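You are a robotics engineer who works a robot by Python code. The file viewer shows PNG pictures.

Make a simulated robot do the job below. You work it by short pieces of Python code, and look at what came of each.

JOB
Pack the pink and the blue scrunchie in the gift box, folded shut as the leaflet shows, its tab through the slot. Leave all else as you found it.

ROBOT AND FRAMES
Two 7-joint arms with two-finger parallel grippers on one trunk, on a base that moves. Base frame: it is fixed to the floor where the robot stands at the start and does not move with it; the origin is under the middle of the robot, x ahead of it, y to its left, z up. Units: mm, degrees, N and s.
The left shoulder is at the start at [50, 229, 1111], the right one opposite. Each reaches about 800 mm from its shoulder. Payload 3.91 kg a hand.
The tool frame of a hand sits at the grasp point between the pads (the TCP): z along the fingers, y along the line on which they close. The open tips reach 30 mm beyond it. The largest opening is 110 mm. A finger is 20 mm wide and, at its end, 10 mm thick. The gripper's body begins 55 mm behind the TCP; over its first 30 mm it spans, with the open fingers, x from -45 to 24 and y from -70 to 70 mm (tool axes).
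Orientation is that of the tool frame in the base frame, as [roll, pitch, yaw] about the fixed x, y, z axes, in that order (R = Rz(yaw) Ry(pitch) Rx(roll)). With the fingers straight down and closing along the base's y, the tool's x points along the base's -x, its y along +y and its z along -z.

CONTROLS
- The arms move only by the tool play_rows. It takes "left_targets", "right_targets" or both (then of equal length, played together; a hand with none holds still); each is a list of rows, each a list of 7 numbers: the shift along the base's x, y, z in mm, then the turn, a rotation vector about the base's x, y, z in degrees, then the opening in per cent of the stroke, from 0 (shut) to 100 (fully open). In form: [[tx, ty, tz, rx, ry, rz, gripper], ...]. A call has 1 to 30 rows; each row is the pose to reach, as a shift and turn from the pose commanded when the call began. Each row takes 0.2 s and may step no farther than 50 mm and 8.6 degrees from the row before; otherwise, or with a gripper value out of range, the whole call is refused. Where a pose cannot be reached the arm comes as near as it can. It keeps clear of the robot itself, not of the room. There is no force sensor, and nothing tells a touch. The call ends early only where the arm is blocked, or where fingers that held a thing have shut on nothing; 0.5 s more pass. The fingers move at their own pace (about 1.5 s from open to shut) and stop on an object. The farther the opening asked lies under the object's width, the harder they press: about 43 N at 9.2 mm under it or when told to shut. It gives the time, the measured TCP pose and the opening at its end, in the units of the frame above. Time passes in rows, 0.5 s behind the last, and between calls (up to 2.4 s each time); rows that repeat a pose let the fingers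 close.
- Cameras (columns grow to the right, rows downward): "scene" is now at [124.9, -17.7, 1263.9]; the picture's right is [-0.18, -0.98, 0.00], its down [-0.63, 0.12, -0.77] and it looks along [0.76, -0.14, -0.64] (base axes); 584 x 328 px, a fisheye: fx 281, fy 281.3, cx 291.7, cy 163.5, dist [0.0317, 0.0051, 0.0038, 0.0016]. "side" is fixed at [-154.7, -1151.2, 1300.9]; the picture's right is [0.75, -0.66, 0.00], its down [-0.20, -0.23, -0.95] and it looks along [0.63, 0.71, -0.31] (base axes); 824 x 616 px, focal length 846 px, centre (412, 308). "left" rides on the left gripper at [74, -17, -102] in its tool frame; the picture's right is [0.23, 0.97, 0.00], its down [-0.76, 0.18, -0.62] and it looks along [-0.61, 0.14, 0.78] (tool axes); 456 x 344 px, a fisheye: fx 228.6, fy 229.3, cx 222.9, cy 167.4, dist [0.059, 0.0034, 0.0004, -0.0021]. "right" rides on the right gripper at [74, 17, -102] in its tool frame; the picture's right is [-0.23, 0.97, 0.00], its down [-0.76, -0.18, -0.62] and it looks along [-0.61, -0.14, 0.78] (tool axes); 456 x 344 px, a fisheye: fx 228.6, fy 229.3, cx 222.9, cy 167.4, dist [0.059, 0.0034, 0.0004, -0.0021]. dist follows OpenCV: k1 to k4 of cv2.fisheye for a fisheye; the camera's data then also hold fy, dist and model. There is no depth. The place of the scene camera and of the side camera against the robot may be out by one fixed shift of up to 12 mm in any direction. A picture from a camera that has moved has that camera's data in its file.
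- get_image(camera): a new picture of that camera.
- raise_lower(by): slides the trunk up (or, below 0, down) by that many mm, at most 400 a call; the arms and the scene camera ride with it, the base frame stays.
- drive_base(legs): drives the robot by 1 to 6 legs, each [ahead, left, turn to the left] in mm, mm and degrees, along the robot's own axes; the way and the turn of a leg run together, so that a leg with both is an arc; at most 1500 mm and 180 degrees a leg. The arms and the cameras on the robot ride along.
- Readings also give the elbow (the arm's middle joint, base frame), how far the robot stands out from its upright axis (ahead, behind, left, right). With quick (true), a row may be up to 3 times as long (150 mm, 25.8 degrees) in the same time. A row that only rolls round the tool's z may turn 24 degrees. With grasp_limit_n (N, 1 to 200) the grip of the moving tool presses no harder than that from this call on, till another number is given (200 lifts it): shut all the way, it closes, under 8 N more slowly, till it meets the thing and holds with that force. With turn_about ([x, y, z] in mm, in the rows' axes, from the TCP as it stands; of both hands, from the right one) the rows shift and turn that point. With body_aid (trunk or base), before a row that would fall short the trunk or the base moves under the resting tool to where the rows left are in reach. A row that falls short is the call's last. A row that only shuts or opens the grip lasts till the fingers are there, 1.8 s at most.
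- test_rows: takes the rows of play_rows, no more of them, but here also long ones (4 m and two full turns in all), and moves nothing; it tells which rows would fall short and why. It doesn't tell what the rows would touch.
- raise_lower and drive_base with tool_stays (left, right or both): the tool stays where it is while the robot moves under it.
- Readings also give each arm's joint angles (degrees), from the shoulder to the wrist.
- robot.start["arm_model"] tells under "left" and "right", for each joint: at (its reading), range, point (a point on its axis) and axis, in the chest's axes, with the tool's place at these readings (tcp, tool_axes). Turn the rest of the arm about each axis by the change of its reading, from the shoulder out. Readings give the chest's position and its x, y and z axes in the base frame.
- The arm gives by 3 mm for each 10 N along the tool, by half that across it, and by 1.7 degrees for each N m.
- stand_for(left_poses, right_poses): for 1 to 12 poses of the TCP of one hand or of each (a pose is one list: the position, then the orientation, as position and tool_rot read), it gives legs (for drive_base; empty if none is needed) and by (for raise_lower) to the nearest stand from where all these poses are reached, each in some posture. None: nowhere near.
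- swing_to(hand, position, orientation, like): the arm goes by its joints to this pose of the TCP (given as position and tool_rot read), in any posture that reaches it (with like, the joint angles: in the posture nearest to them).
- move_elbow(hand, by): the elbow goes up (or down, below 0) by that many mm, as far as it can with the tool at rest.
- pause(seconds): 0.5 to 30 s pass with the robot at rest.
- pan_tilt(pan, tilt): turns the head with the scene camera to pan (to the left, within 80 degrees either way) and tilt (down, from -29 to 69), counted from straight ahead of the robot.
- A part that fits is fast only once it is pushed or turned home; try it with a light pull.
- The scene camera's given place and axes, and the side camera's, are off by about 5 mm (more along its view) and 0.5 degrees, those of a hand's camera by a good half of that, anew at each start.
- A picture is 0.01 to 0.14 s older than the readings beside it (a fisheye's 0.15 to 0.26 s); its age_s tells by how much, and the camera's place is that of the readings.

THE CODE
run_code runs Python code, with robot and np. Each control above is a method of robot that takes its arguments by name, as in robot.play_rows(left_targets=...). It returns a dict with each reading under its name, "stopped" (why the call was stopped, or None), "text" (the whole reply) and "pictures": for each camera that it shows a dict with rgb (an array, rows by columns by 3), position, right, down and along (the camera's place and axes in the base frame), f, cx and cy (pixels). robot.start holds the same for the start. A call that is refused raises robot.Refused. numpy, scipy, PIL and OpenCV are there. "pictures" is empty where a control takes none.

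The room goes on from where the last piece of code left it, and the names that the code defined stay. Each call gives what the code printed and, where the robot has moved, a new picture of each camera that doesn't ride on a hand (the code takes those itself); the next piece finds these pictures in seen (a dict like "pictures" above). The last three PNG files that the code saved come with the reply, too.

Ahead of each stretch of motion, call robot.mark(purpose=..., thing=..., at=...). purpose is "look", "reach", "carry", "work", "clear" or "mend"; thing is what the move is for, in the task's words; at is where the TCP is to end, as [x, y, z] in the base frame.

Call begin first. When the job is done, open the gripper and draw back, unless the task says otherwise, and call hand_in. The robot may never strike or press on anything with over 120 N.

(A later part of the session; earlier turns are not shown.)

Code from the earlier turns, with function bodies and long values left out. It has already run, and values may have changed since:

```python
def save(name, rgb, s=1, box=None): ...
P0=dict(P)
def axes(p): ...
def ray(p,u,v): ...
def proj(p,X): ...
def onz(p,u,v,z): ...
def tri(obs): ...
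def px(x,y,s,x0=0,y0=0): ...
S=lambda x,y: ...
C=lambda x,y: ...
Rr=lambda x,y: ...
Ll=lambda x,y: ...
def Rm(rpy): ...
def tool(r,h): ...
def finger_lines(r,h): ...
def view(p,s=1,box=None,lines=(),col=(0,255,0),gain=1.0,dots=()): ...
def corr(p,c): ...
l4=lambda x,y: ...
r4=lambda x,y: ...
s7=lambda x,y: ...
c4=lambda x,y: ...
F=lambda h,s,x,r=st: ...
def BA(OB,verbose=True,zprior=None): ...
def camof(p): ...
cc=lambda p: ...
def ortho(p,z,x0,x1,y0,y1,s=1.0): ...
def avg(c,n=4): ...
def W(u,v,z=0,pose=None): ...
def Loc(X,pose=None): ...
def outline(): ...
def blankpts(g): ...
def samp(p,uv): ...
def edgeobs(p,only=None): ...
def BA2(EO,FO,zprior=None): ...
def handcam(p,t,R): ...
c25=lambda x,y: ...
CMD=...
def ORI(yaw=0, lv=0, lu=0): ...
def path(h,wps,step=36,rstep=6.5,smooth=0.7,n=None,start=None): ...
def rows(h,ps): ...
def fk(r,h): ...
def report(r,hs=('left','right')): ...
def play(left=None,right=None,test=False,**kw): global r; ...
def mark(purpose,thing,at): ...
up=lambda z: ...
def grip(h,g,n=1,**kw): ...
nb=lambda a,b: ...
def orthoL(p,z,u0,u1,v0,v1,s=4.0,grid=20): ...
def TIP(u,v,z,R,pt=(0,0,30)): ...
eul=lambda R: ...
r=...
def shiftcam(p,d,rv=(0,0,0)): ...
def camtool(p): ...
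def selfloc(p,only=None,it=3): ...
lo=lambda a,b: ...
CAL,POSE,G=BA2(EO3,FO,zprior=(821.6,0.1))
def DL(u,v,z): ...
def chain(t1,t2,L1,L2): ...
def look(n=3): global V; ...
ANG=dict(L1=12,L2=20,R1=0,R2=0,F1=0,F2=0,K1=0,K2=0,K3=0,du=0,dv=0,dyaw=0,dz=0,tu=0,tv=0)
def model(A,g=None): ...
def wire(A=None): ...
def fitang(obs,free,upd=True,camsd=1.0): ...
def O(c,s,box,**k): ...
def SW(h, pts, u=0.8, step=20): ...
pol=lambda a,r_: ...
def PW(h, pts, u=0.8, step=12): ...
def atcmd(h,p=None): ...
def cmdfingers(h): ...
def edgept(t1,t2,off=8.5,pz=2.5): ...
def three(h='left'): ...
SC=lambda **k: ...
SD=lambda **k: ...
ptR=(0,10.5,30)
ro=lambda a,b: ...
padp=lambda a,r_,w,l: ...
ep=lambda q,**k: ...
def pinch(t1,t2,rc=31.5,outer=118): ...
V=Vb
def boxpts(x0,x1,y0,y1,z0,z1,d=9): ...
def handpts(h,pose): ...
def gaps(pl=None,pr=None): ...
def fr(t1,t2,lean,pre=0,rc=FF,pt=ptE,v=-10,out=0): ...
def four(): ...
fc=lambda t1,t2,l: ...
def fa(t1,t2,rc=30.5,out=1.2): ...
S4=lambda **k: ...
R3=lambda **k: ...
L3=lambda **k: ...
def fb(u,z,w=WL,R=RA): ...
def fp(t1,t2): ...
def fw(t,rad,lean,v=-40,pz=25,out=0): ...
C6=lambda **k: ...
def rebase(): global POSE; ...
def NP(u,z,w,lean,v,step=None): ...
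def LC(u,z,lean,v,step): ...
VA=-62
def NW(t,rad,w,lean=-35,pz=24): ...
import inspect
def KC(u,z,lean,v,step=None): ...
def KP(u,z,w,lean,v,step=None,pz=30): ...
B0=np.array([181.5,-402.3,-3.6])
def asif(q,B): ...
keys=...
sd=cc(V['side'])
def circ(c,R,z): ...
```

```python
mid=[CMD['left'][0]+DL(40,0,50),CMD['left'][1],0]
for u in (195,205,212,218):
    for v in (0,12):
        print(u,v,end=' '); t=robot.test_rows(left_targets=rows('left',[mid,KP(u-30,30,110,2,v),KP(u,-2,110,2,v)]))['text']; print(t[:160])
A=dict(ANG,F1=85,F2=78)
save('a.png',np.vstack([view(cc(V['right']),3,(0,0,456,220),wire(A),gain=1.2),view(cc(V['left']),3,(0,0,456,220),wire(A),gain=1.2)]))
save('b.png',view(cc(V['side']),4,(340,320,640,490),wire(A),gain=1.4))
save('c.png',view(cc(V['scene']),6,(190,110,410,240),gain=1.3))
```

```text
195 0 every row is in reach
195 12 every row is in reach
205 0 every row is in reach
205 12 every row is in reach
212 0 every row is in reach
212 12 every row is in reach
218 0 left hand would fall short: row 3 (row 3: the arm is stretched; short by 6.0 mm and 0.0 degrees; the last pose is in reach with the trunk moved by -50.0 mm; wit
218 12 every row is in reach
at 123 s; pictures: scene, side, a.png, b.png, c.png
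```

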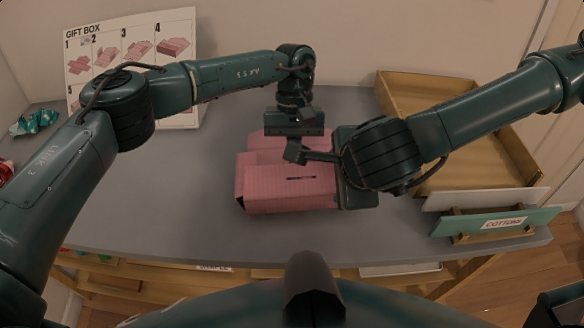

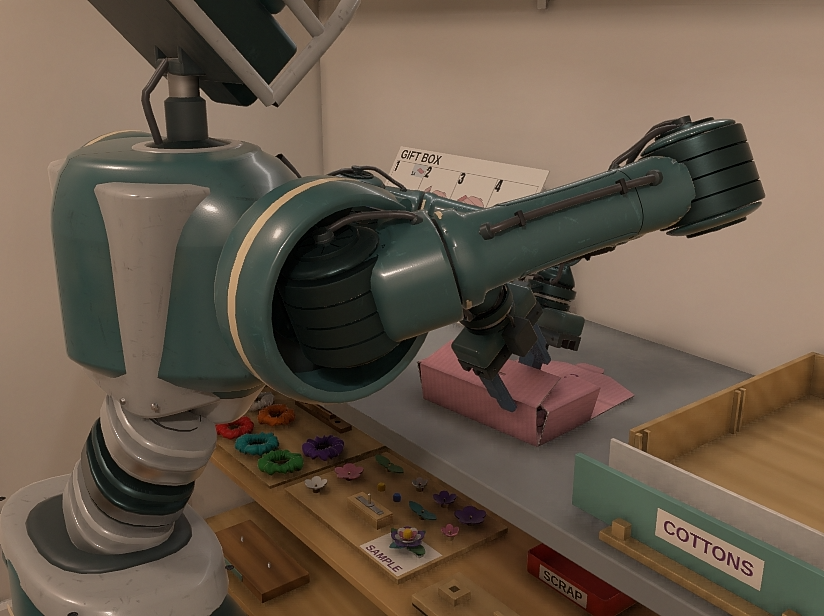

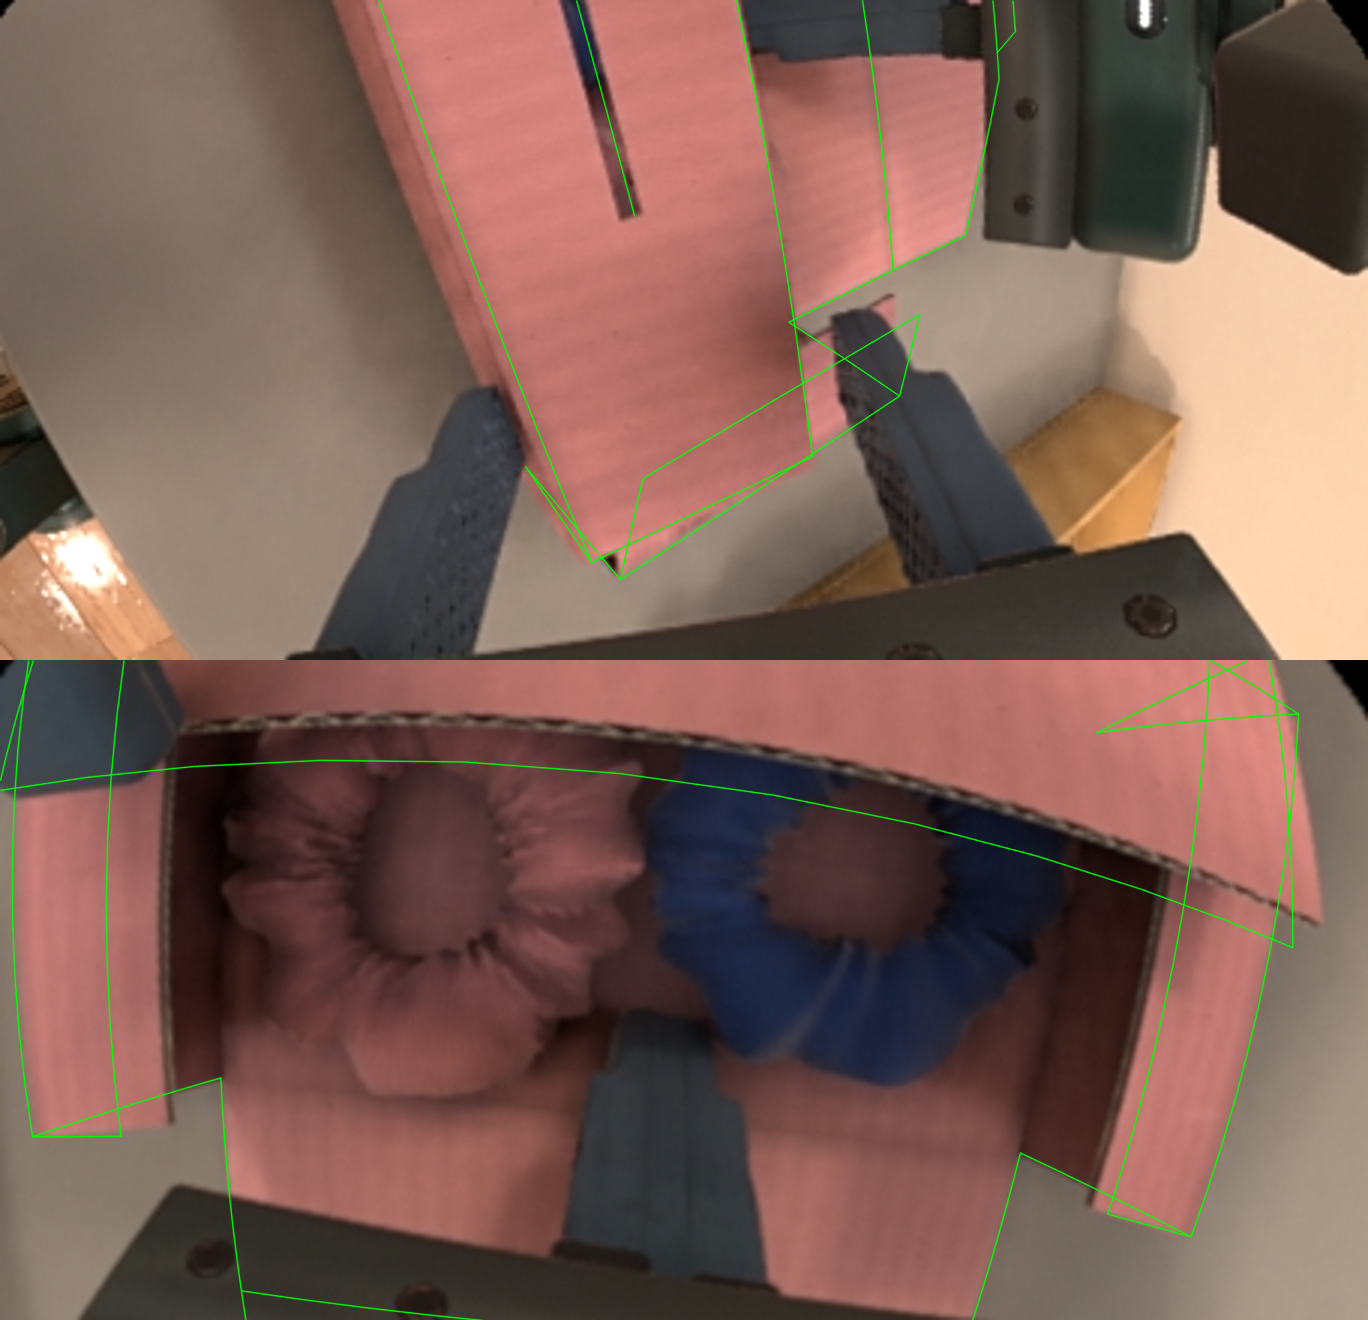

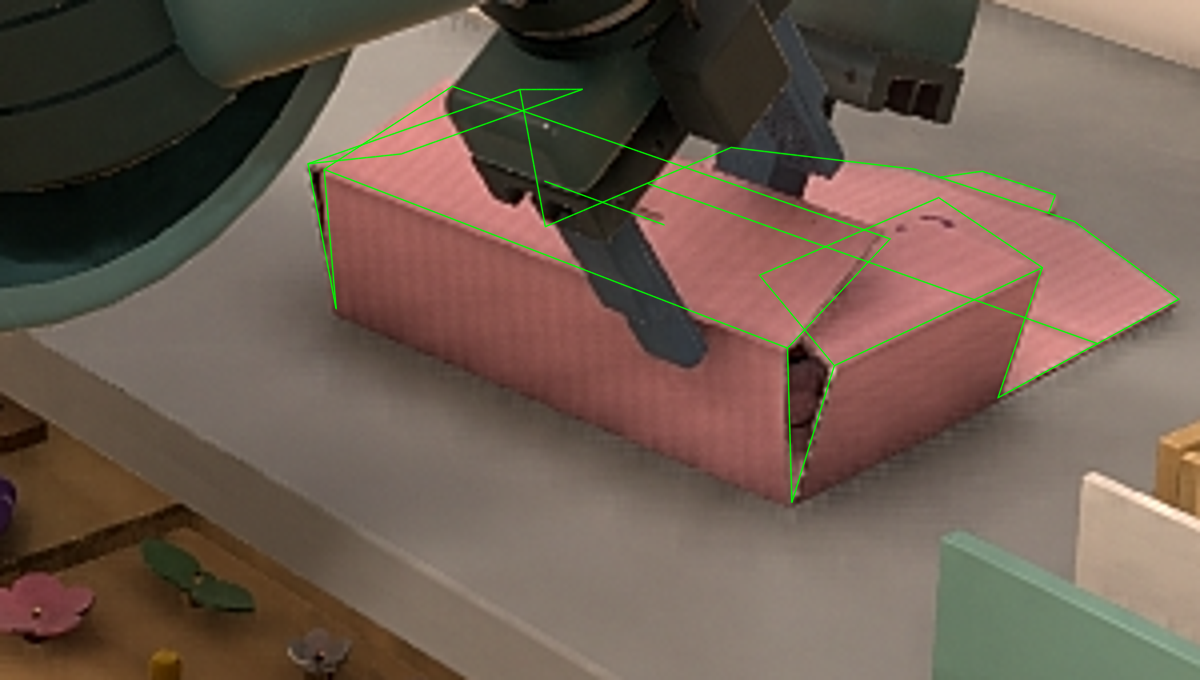

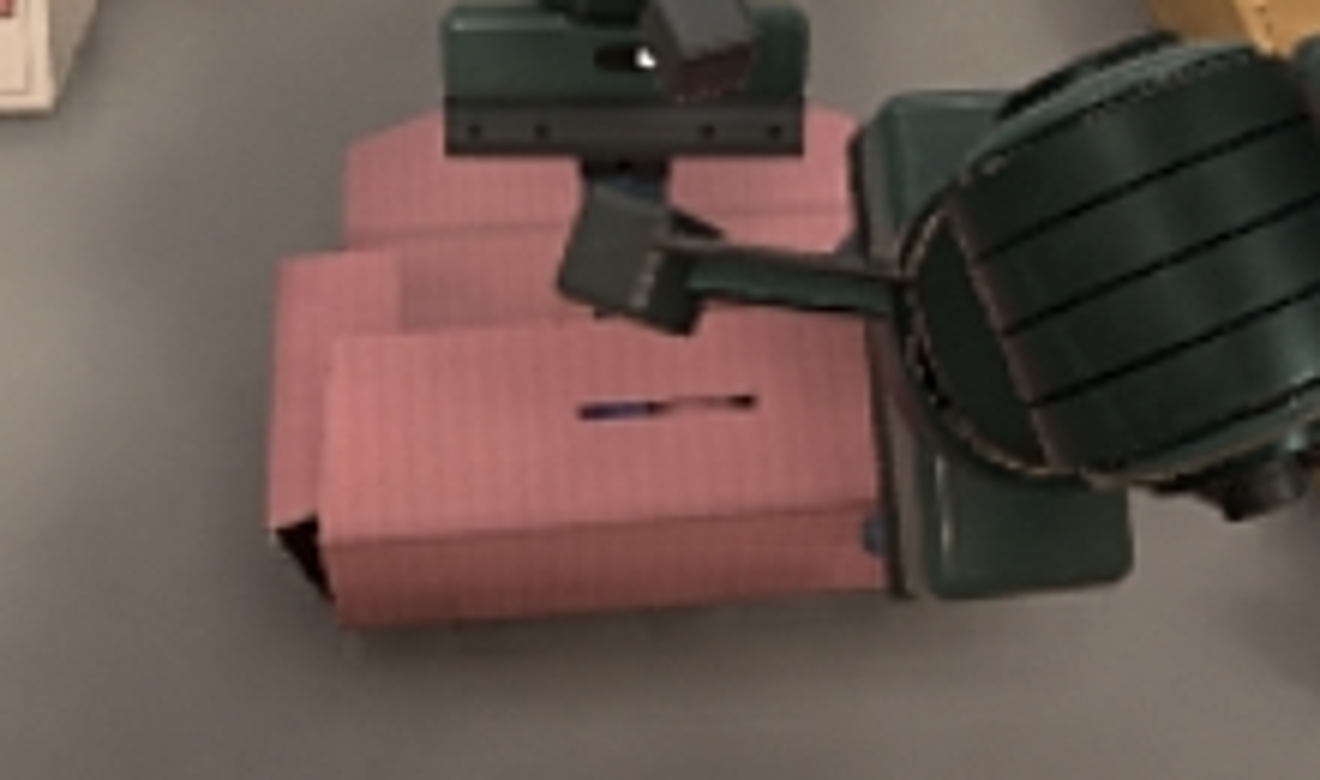

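```python
ANG.update(F1=85,F2=78)
obs=S4(B_nL=(335,316),B_nR=(790,502),F1L=(322,170),F1R=(786,348),F2R=(880,232),R1n=(834,366),R1f=(1040,271),R2f=(950,223),B_fR=(1003,397),L1n=(311,166),K2R=(1178,300),T1R=(1053,195),T1L=(980,172))\
 +R3(SR=(630,217),F2R=(813,466),F1R=(587,561),R1n=(620,573),R2f=(893,296),K2R=(965,235))\
 +L3(R1f=(38,477),R2f=(171,463),L2f=(1093,544),L1f=(1189,574),F2L=(1322,262),B_fR=(222,420),B_fL=(1020,494))\
 +C6(B_nL=(342,627),F1L=(320,542),F2L=(332,339),L1n=(268,527),L1f=(280,262),L2f=(398,250),SL=(579,412),SR=(755,401),K2L=(349,149))
fitang(obs,['L1','L2','R1','R2','F1','F2','K1','du','dv','dyaw','dz'])
save('a.png',np.hstack([view(V['right'],8,(120,110,200,200),gain=1.5),view(V['right'],8,(260,85,340,175),gain=1.5)]))
save('b.png',view(V['side'],10,(470,330,570,420),gain=1.8))
```

```text
{'L1': 73.7, 'L2': 92.9, 'R1': 75.3, 'R2': 93.9, 'F1': 83.0, 'F2': 74.2, 'K1': 1.6, 'du': 0.7, 'dv': 0.1, 'dyaw': 0.1, 'dz': -1.1} res px [1.4 0.9 0.9 1.1 1.5 0.4 0.7 4.9 1.4 0.7 0.1 0.3 0.2 0.7 0.9 0.6 0.4 0.4 0.7 0.5 0.4 0.3 0.4 1.  0.7 0.8 0.6 0.2 0.2 0.6 0.5 0.4 0.9 0.6 0.8] cam [-0.  -0.4 -0.  -0.2 -0.2  0.5  0.7  0.  -0.3 -0.4  0.6 -0.1]
at 123 s; pictures: a.png, b.png
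```

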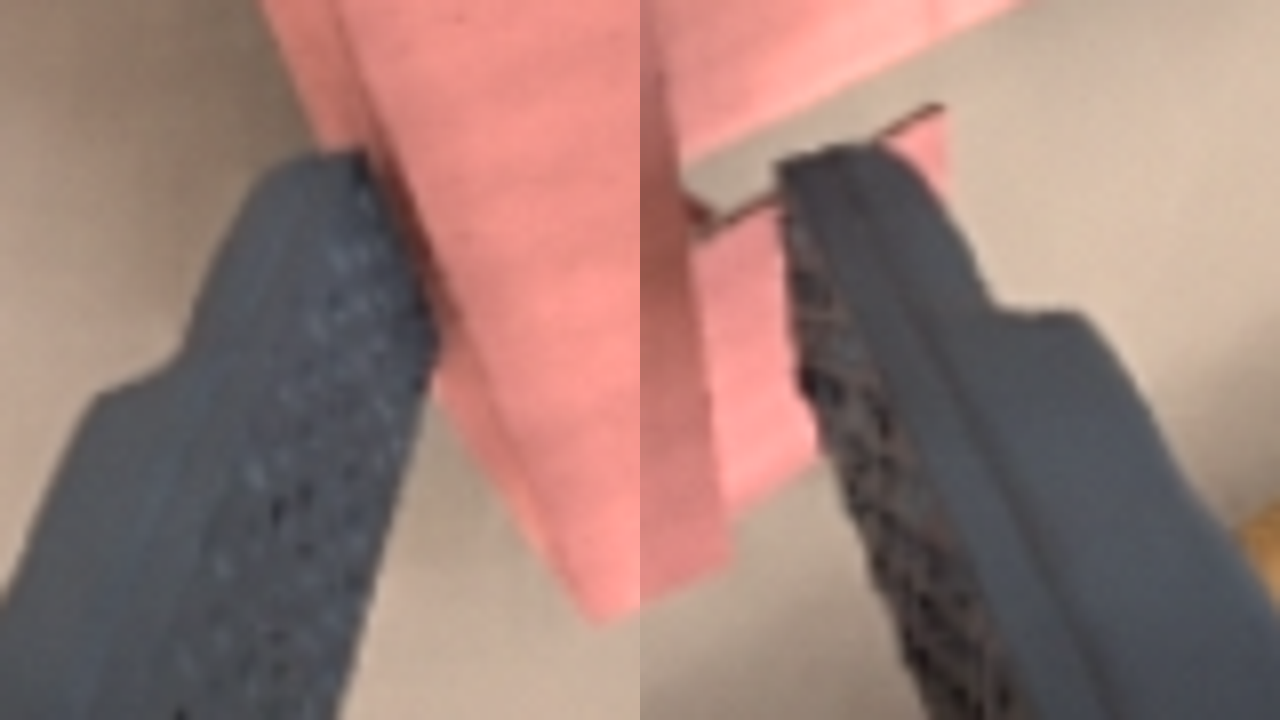

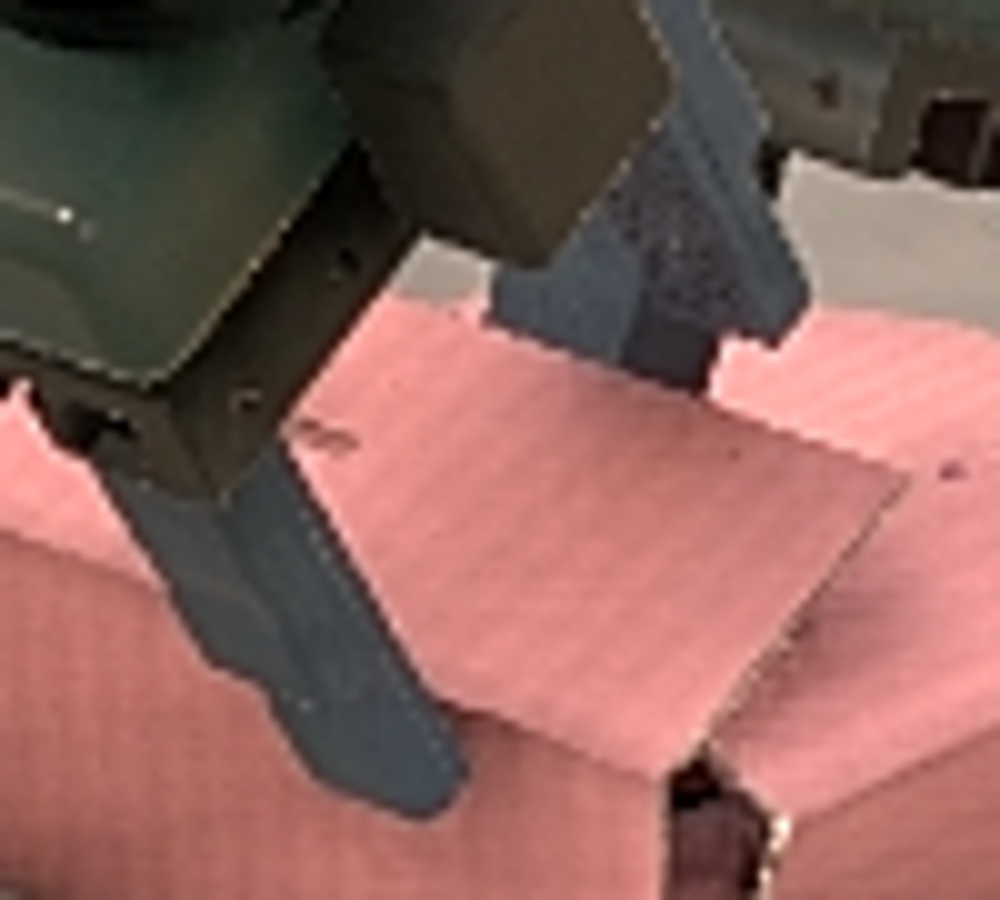

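```python
pr=path('right',[NP(-58.5,46,42,-35,VA,4),NP(-54.5,45.5,16,-35,VA,3),NP(-53.3,40.5,16,-35,VA,2)],smooth=0.5)
print(len(pr)); gaps(pr=pr); t=play(right=pr,test=True)
assert 'every row' in t
mark('work','gift box front wall and flap 2',pr[-1][0])
play(right=pr)
look(); four()
```

```text
11
gaps [22, 24, 25, 27, 28, 29, 30, 30, 29, 28, 28]
test 11 every row is in reach
stopped: None t 125.0 chest [185.2, -402.1, 1112.0]
right loc [-64.7 -62.6  73.8] err [-0.8 -0.6  4.2] rot err [ 0.  -0.8  0.1] w 16.8 q [106.1, 27.3, -119.7, 133.5, -131.7, 73.5, 21.6]
at 125 s; pictures: scene, side, a.png, b.png
```

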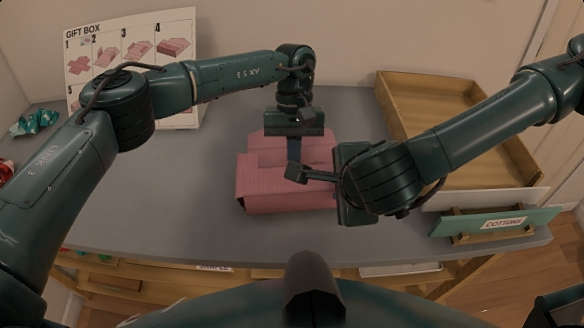

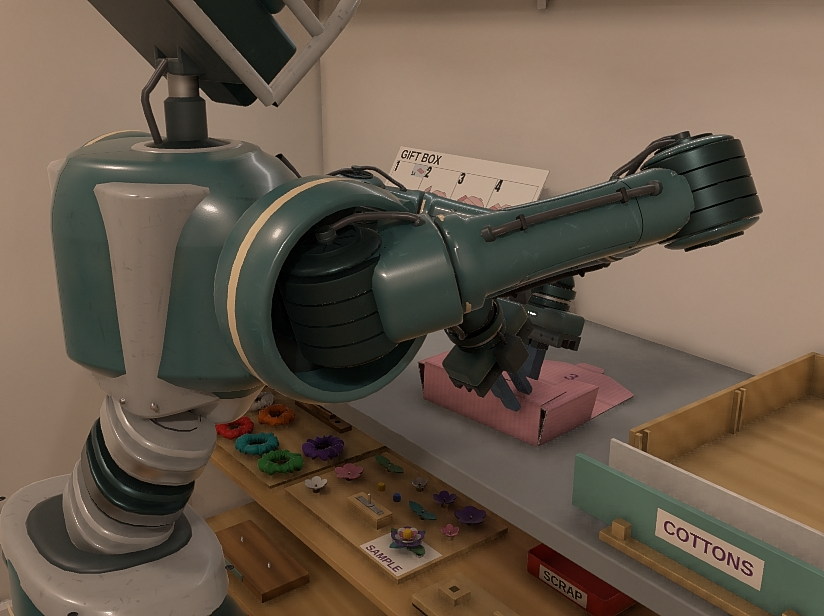

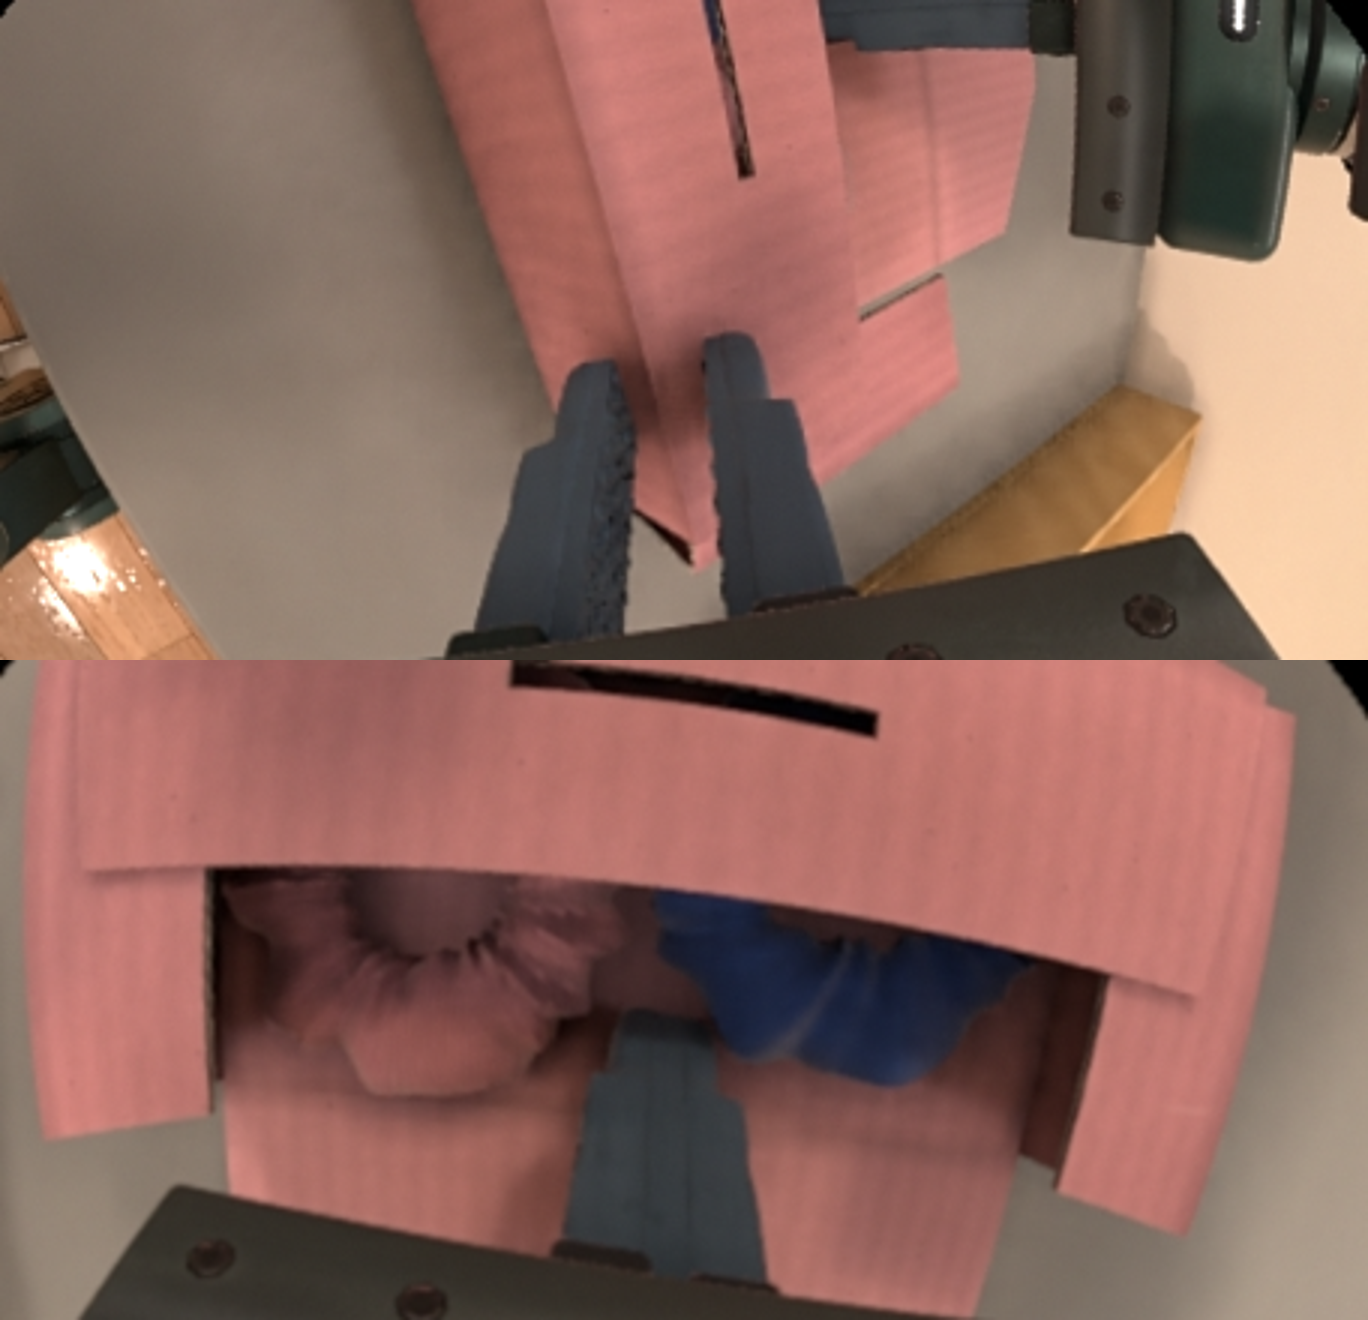

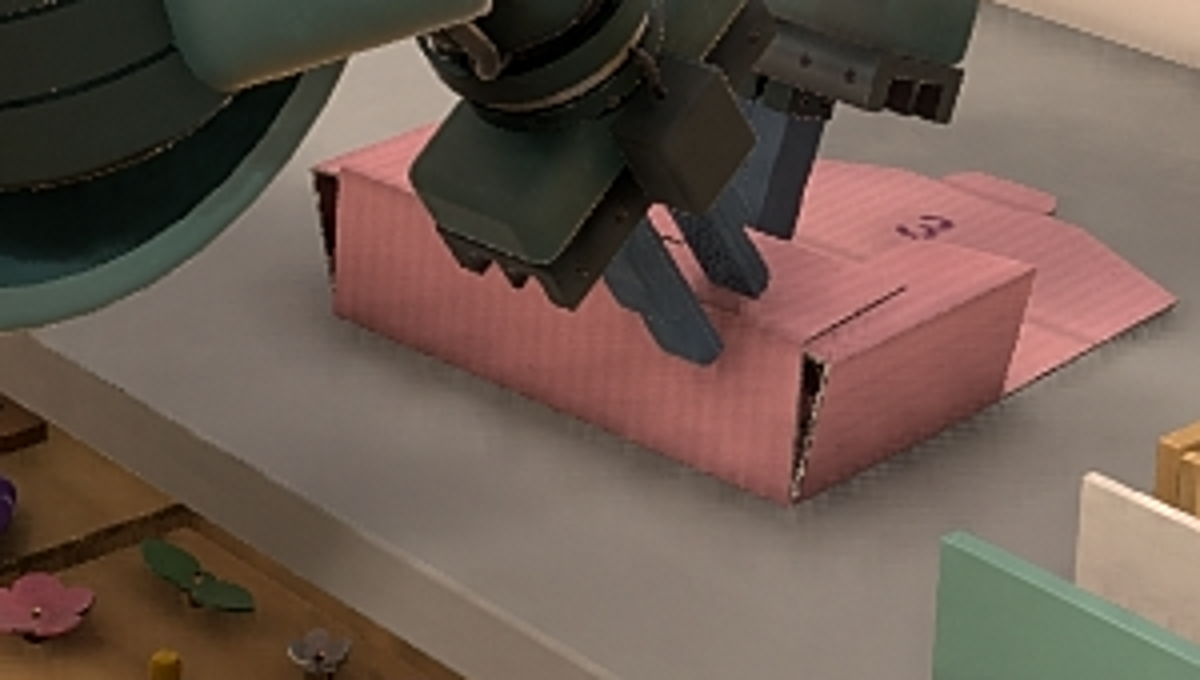

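```python
VT=5
p1=[CMD['left'][0]+DL(10,0,30),CMD['left'][1],0,14]
Rmid=ORI(35,0,12); p2=[W(105,6,66),Rmid,35,20]
hov=KP(214,12,110,2,VT,14)
pl=path('left',[p1,p2,KP(208,26,110,2,VT,20),hov],rstep=7.5)
print(len(pl)); gaps(pl=pl); t=play(left=pl,test=True)
print([round(float(min(Loc(q[0]+q[1]@np.array([x,s*(q[2]*.55+10),30]))[2] for x in(-10,10) for s in (-1,1))),0) for q in pl])
assert 'every row' in t
mark('reach','tab of the lid',hov[0])
play(left=pl)
look(); four()
```

```text
20
gaps [29, 31, 38, 46, 54, 62, 68, 76, 86, 97, 109, 122, 128, 127, 126, 124, 124, 127, 129, 130]
test 20 every row is in reach
[-8.0, -1.0, 10.0, 19.0, 23.0, 25.0, 27.0, 28.0, 30.0, 30.0, 29.0, 28.0, 27.0, 26.0, 26.0, 25.0, 24.0, 18.0, 13.0, 12.0]
stopped: None t 129.3 chest [185.0, -404.1, 1109.9]
left loc [160.2   6.5  42.9] err [ 0.1  1.5 -1. ] rot err [ 0.1  0.3 -0. ] w 108.9 q [86.4, -12.2, -102.9, 18.2, -78.3, 84.8, -54.4]
at 129 s; pictures: scene, side, a.png, b.png
```

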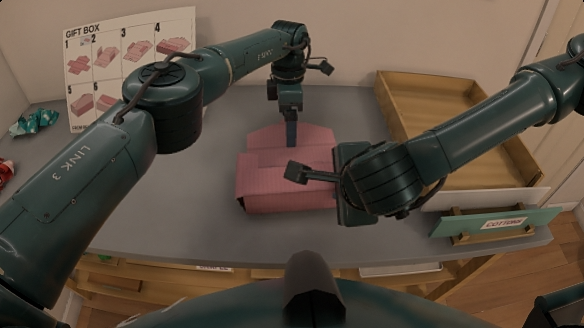

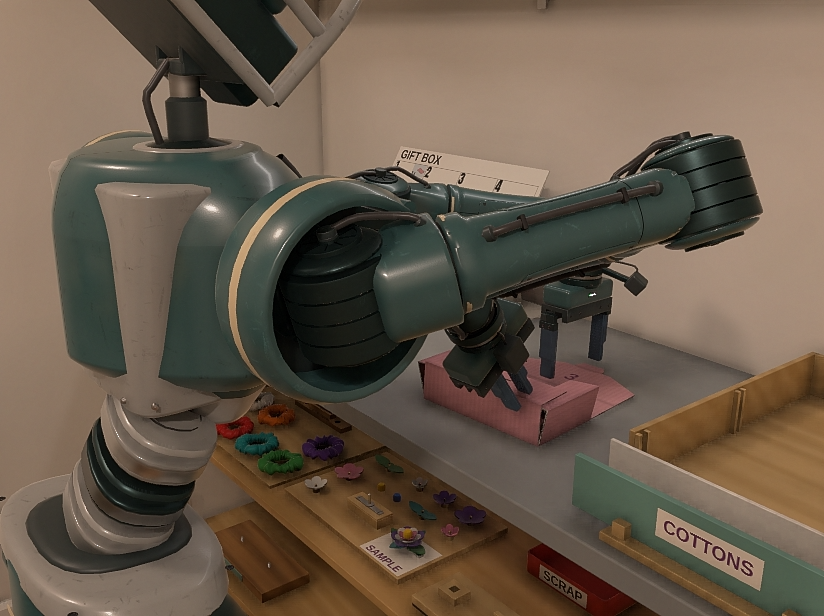

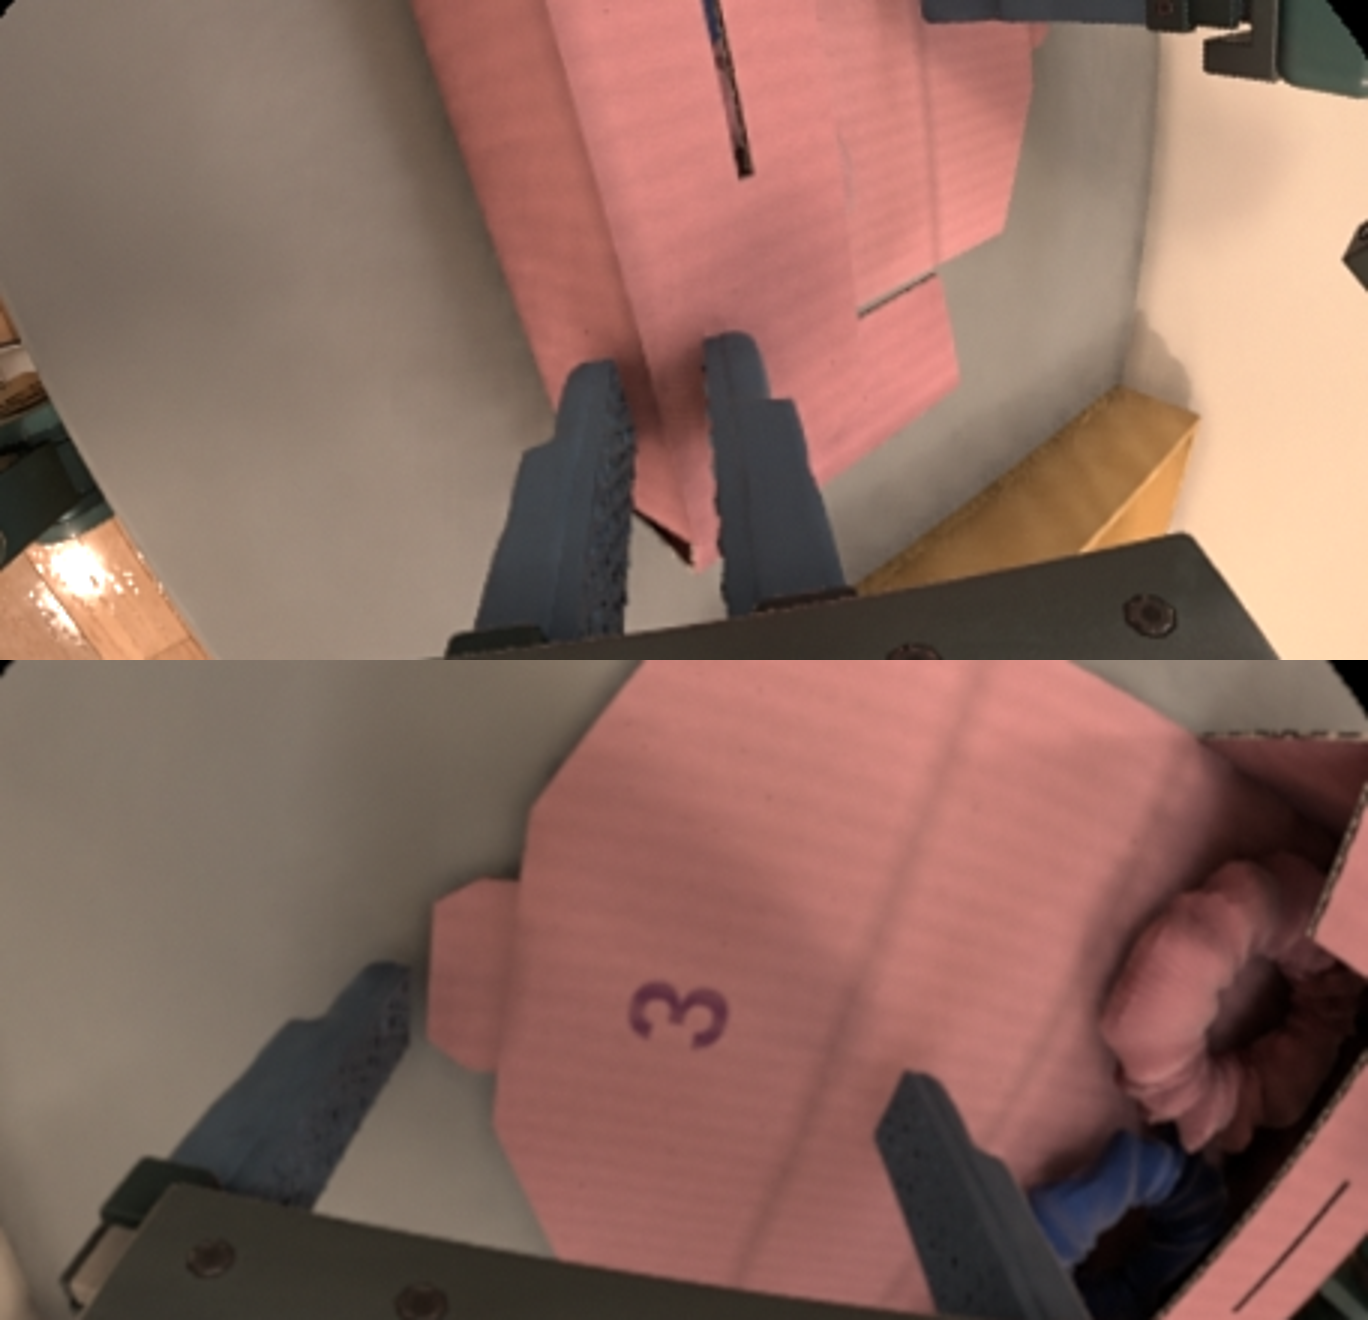

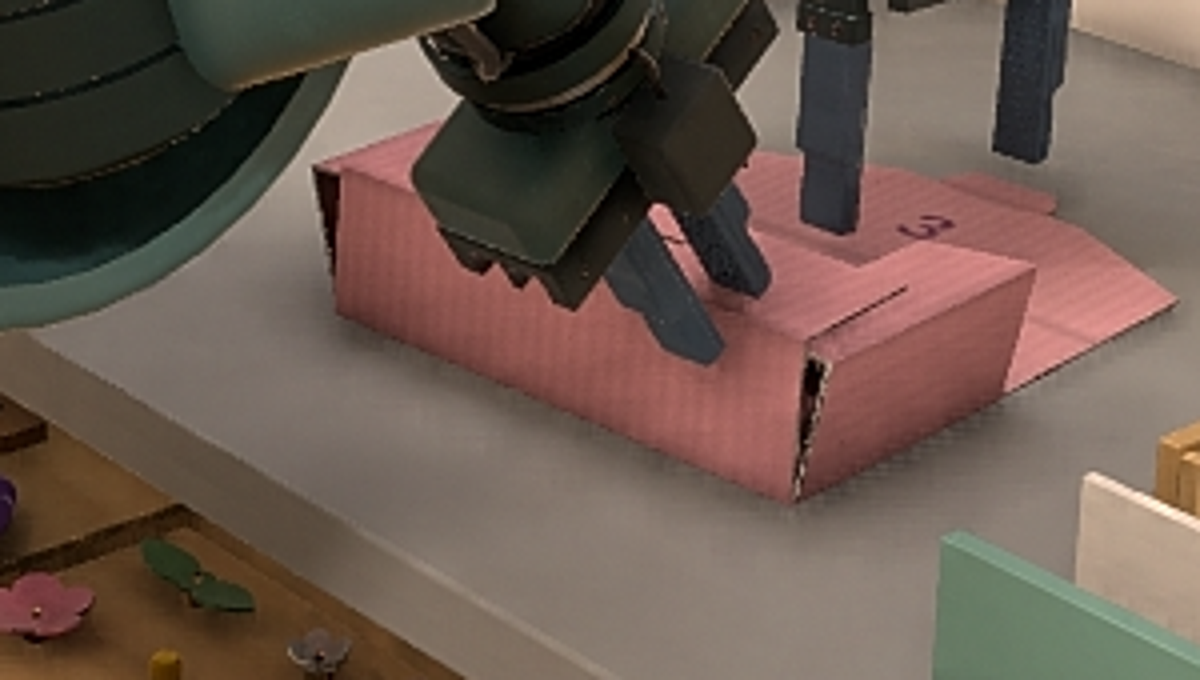

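```python
Vh=V
obs=S4(B_nL=(336,315),B_nR=(792,502),F1L=(342,168),F1R=(804,343),F2R=(907,286),R1n=(829,365),R1f=(1035,270),B_fR=(1003,396),L1n=(313,166),K2R=(1178,300),T1R=(1046,191),T1L=(980,172))\
 +R3(SR=(746,177),K2R=(1003,232),R1f=(960,381))\
 +L3(T1R=(434,243),T1L=(428,381),T0R=(519,222),T0L=(497,412),K3R=(532,146),K3L=(494,466),B_fR=(1200,80))
fitang(obs,['L1','R1','F1','F2','K1','du','dv','dyaw','dz'])
c=atcmd('left')
for z in (0,3):
    print(z,{k:np.round(Loc(onz(c,*px(*xy,3,0,0),POSE[2]+z)),1) for k,xy in dict(T1R=(434,243),T1L=(428,381),T0R=(519,222),T0L=(497,412),K3R=(532,146),K3L=(494,466),cr=(512,310),k2=(850,340)).items()})
print([np.round(Loc(onz(c,*px(*xy,3,0,0),POSE[2]+12)),1) for xy in [(409,308),(409,382)]],[np.round(Loc(onz(c,*px(*xy,3,0,0),POSE[2]+15.8)),1) for xy in [(906,411),(875,475)]])
print({k:np.round(Loc(v),1) for k,v in model(ANG).items() if k[0] in 'KT'})
save('a.png',view(c,8,(100,40,220,170),cmdfingers('left'),gain=1.5))
save('b.png',view(cc(V['side']),10,(530,340,640,400),cmdfingers('left'),gain=1.8))
```

```text
{'L1': 76.4, 'R1': 78.0, 'F1': 94.1, 'F2': 86.5, 'K1': 2.0, 'du': 0.9, 'dv': 0.9, 'dyaw': 0.0, 'dz': -2.0} res px [0.8 0.9 0.4 0.2 0.2 0.4 0.7 1.9 0.3 0.1 2.3 0.5 0.2 0.6 0.7 1.9 1.2 0.7 2.  6.9 3.4 0.9] cam [-0.2 -0.1 -0.2 -0.8 -0.3  0.1  1.2  0.5  0.1]
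0 {'T1R': array([213.5, -14.9,   0. ]), 'T1L': array([213.1,  20.2,   0. ]), 'T0R': array([195.4, -22.6,   0. ]), 'T0L': array([195.3,  25.9,   0. ]), 'K3R': array([195. , -39.2,   0. ]), 'K3L': array([194.8,  42.7,   0. ]), 'cr': array([194.4,  -1.9,   0. ]), 'k2': array([115.9, -11.3,   0. ])}
3 {'T1R': array([212.8, -16. ,   3. ]), 'T1L': array([212.4,  18.4,   3. ]), 'T0R': array([195. , -23.5,   3. ]), 'T0L': array([194.9,  24. ,   3. ]), 'K3R': array([194.7, -39.8,   3. ]), 'K3L': array([194.4,  40.4,   3. ]), 'cr': array([194.1,  -3.3,   3. ]), 'k2': array([117.2, -12.5,   3. ])}
[array([215.1,  -4.1,  12. ]), array([214.6,  14. ,  12. ])] [array([103. ,  -4. ,  15.8]), array([103. ,  14.7,  15.8])]
{'K1L': array([113.4, 102.1,  -0.1]), 'K2L': array([163.7, 102.2,   1.7]), 'K3L': array([195.8,  37.3,   2.8]), 'T0L': array([195.8,  25.7,   2.8]), 'T1L': array([212. ,  17.7,   3.4]), 'K1R': array([ 113.5, -100.3,   -0.1]), 'K2R': array([ 163.8, -100.2,    1.7]), 'K3R': array([195.8, -35.3,   2.8]), 'T0R': array([195.8, -23.8,   2.8]), 'T1R': array([212. , -15.7,   3.4])}
at 129 s; pictures: a.png, b.png
```

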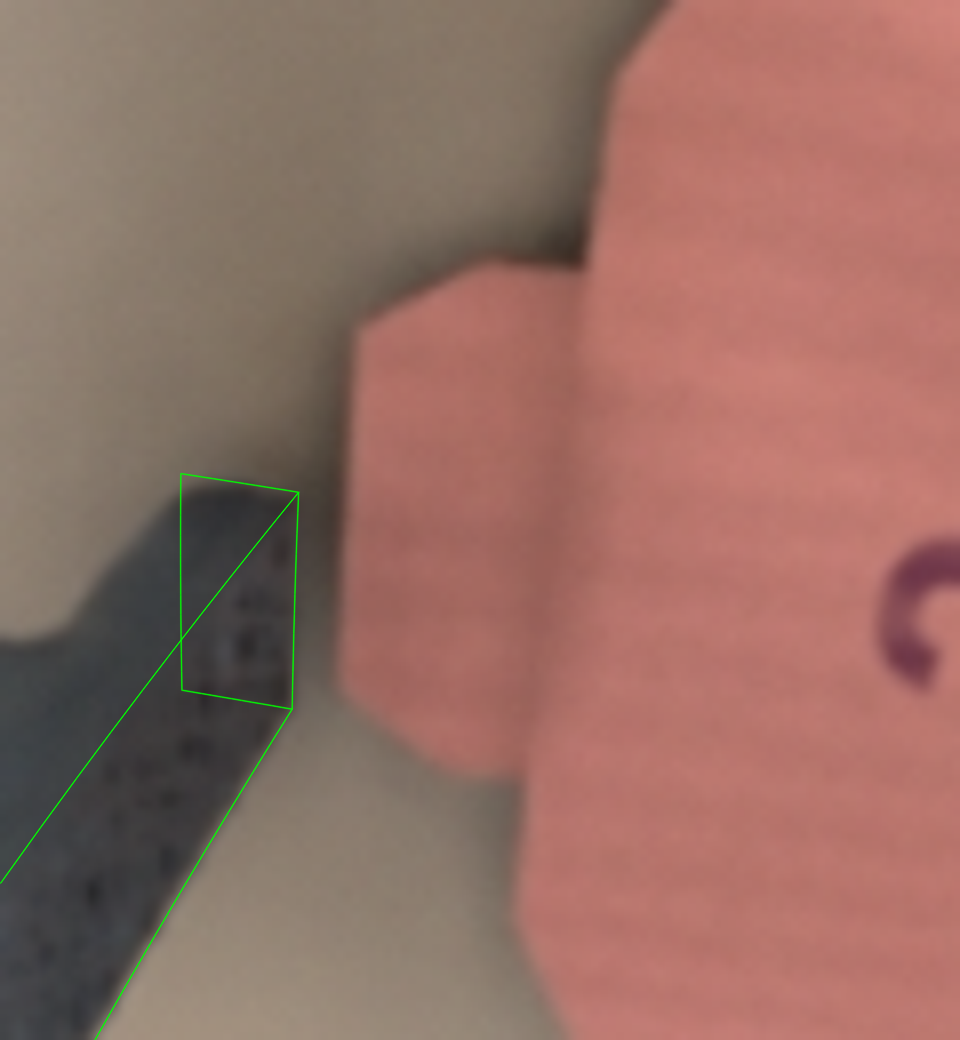

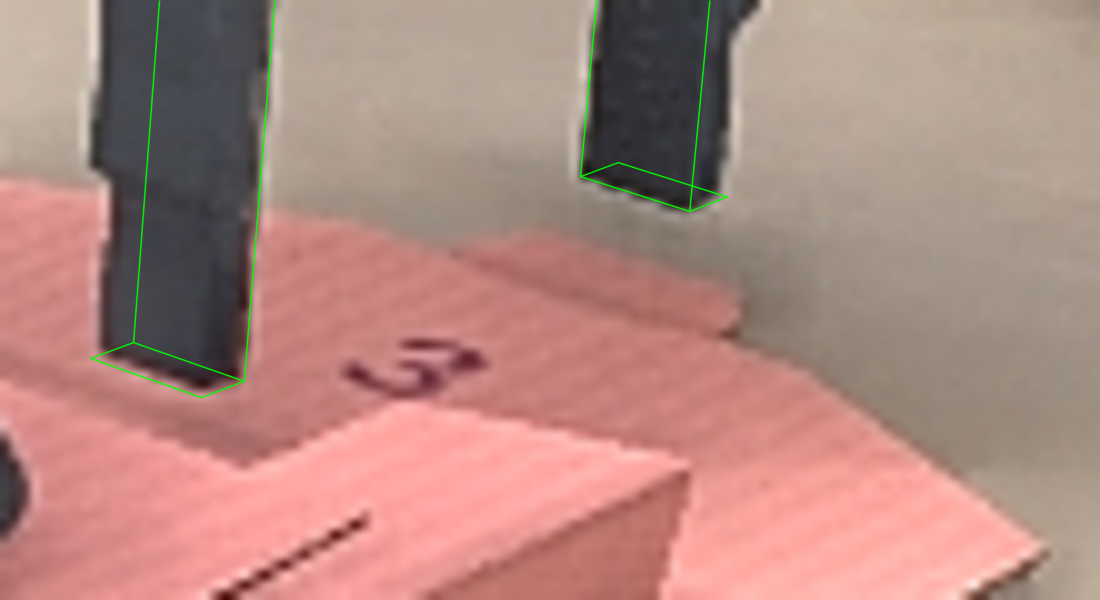

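```python
pa=path('left',[KP(214.5,-1.7,110,2,VT,6)],smooth=0.4)
pb=path('left',[KP(211.3,-1.7,110,2,VT,2.5),KP(208.4,1.8,110,2,VT,2.2),KP(205.2,6.8,110,2,VT,3),KP(201,10.4,110,2,VT,3)],smooth=0.3,start=pa[-1])
t=play(left=pa+pb,test=True); assert 'every row' in t
mark('work','tab of the lid',pb[-1][0])
play(left=pa+pb)
look()
def two():
    save('a.png',np.vstack([view(V['right'],3,(0,0,456,200),gain=1.2),view(V['left'],3,(0,0,456,220),gain=1.2)]))
    save('b.png',view(V['side'],5,(400,290,660,460),gain=1.4))
two()
```

```text
test 13 every row is in reach
stopped: None t 132.4 chest [185.2, -404.0, 1109.9]
left loc [153.5   7.8  42.8] err [6.5 2.8 0.5] rot err [ 0.1 -1.1  0.6] w 109.8 q [88.0, -6.0, -103.3, 31.9, -79.3, 82.3, -46.4]
at 132 s; pictures: scene, side, a.png, b.png
```

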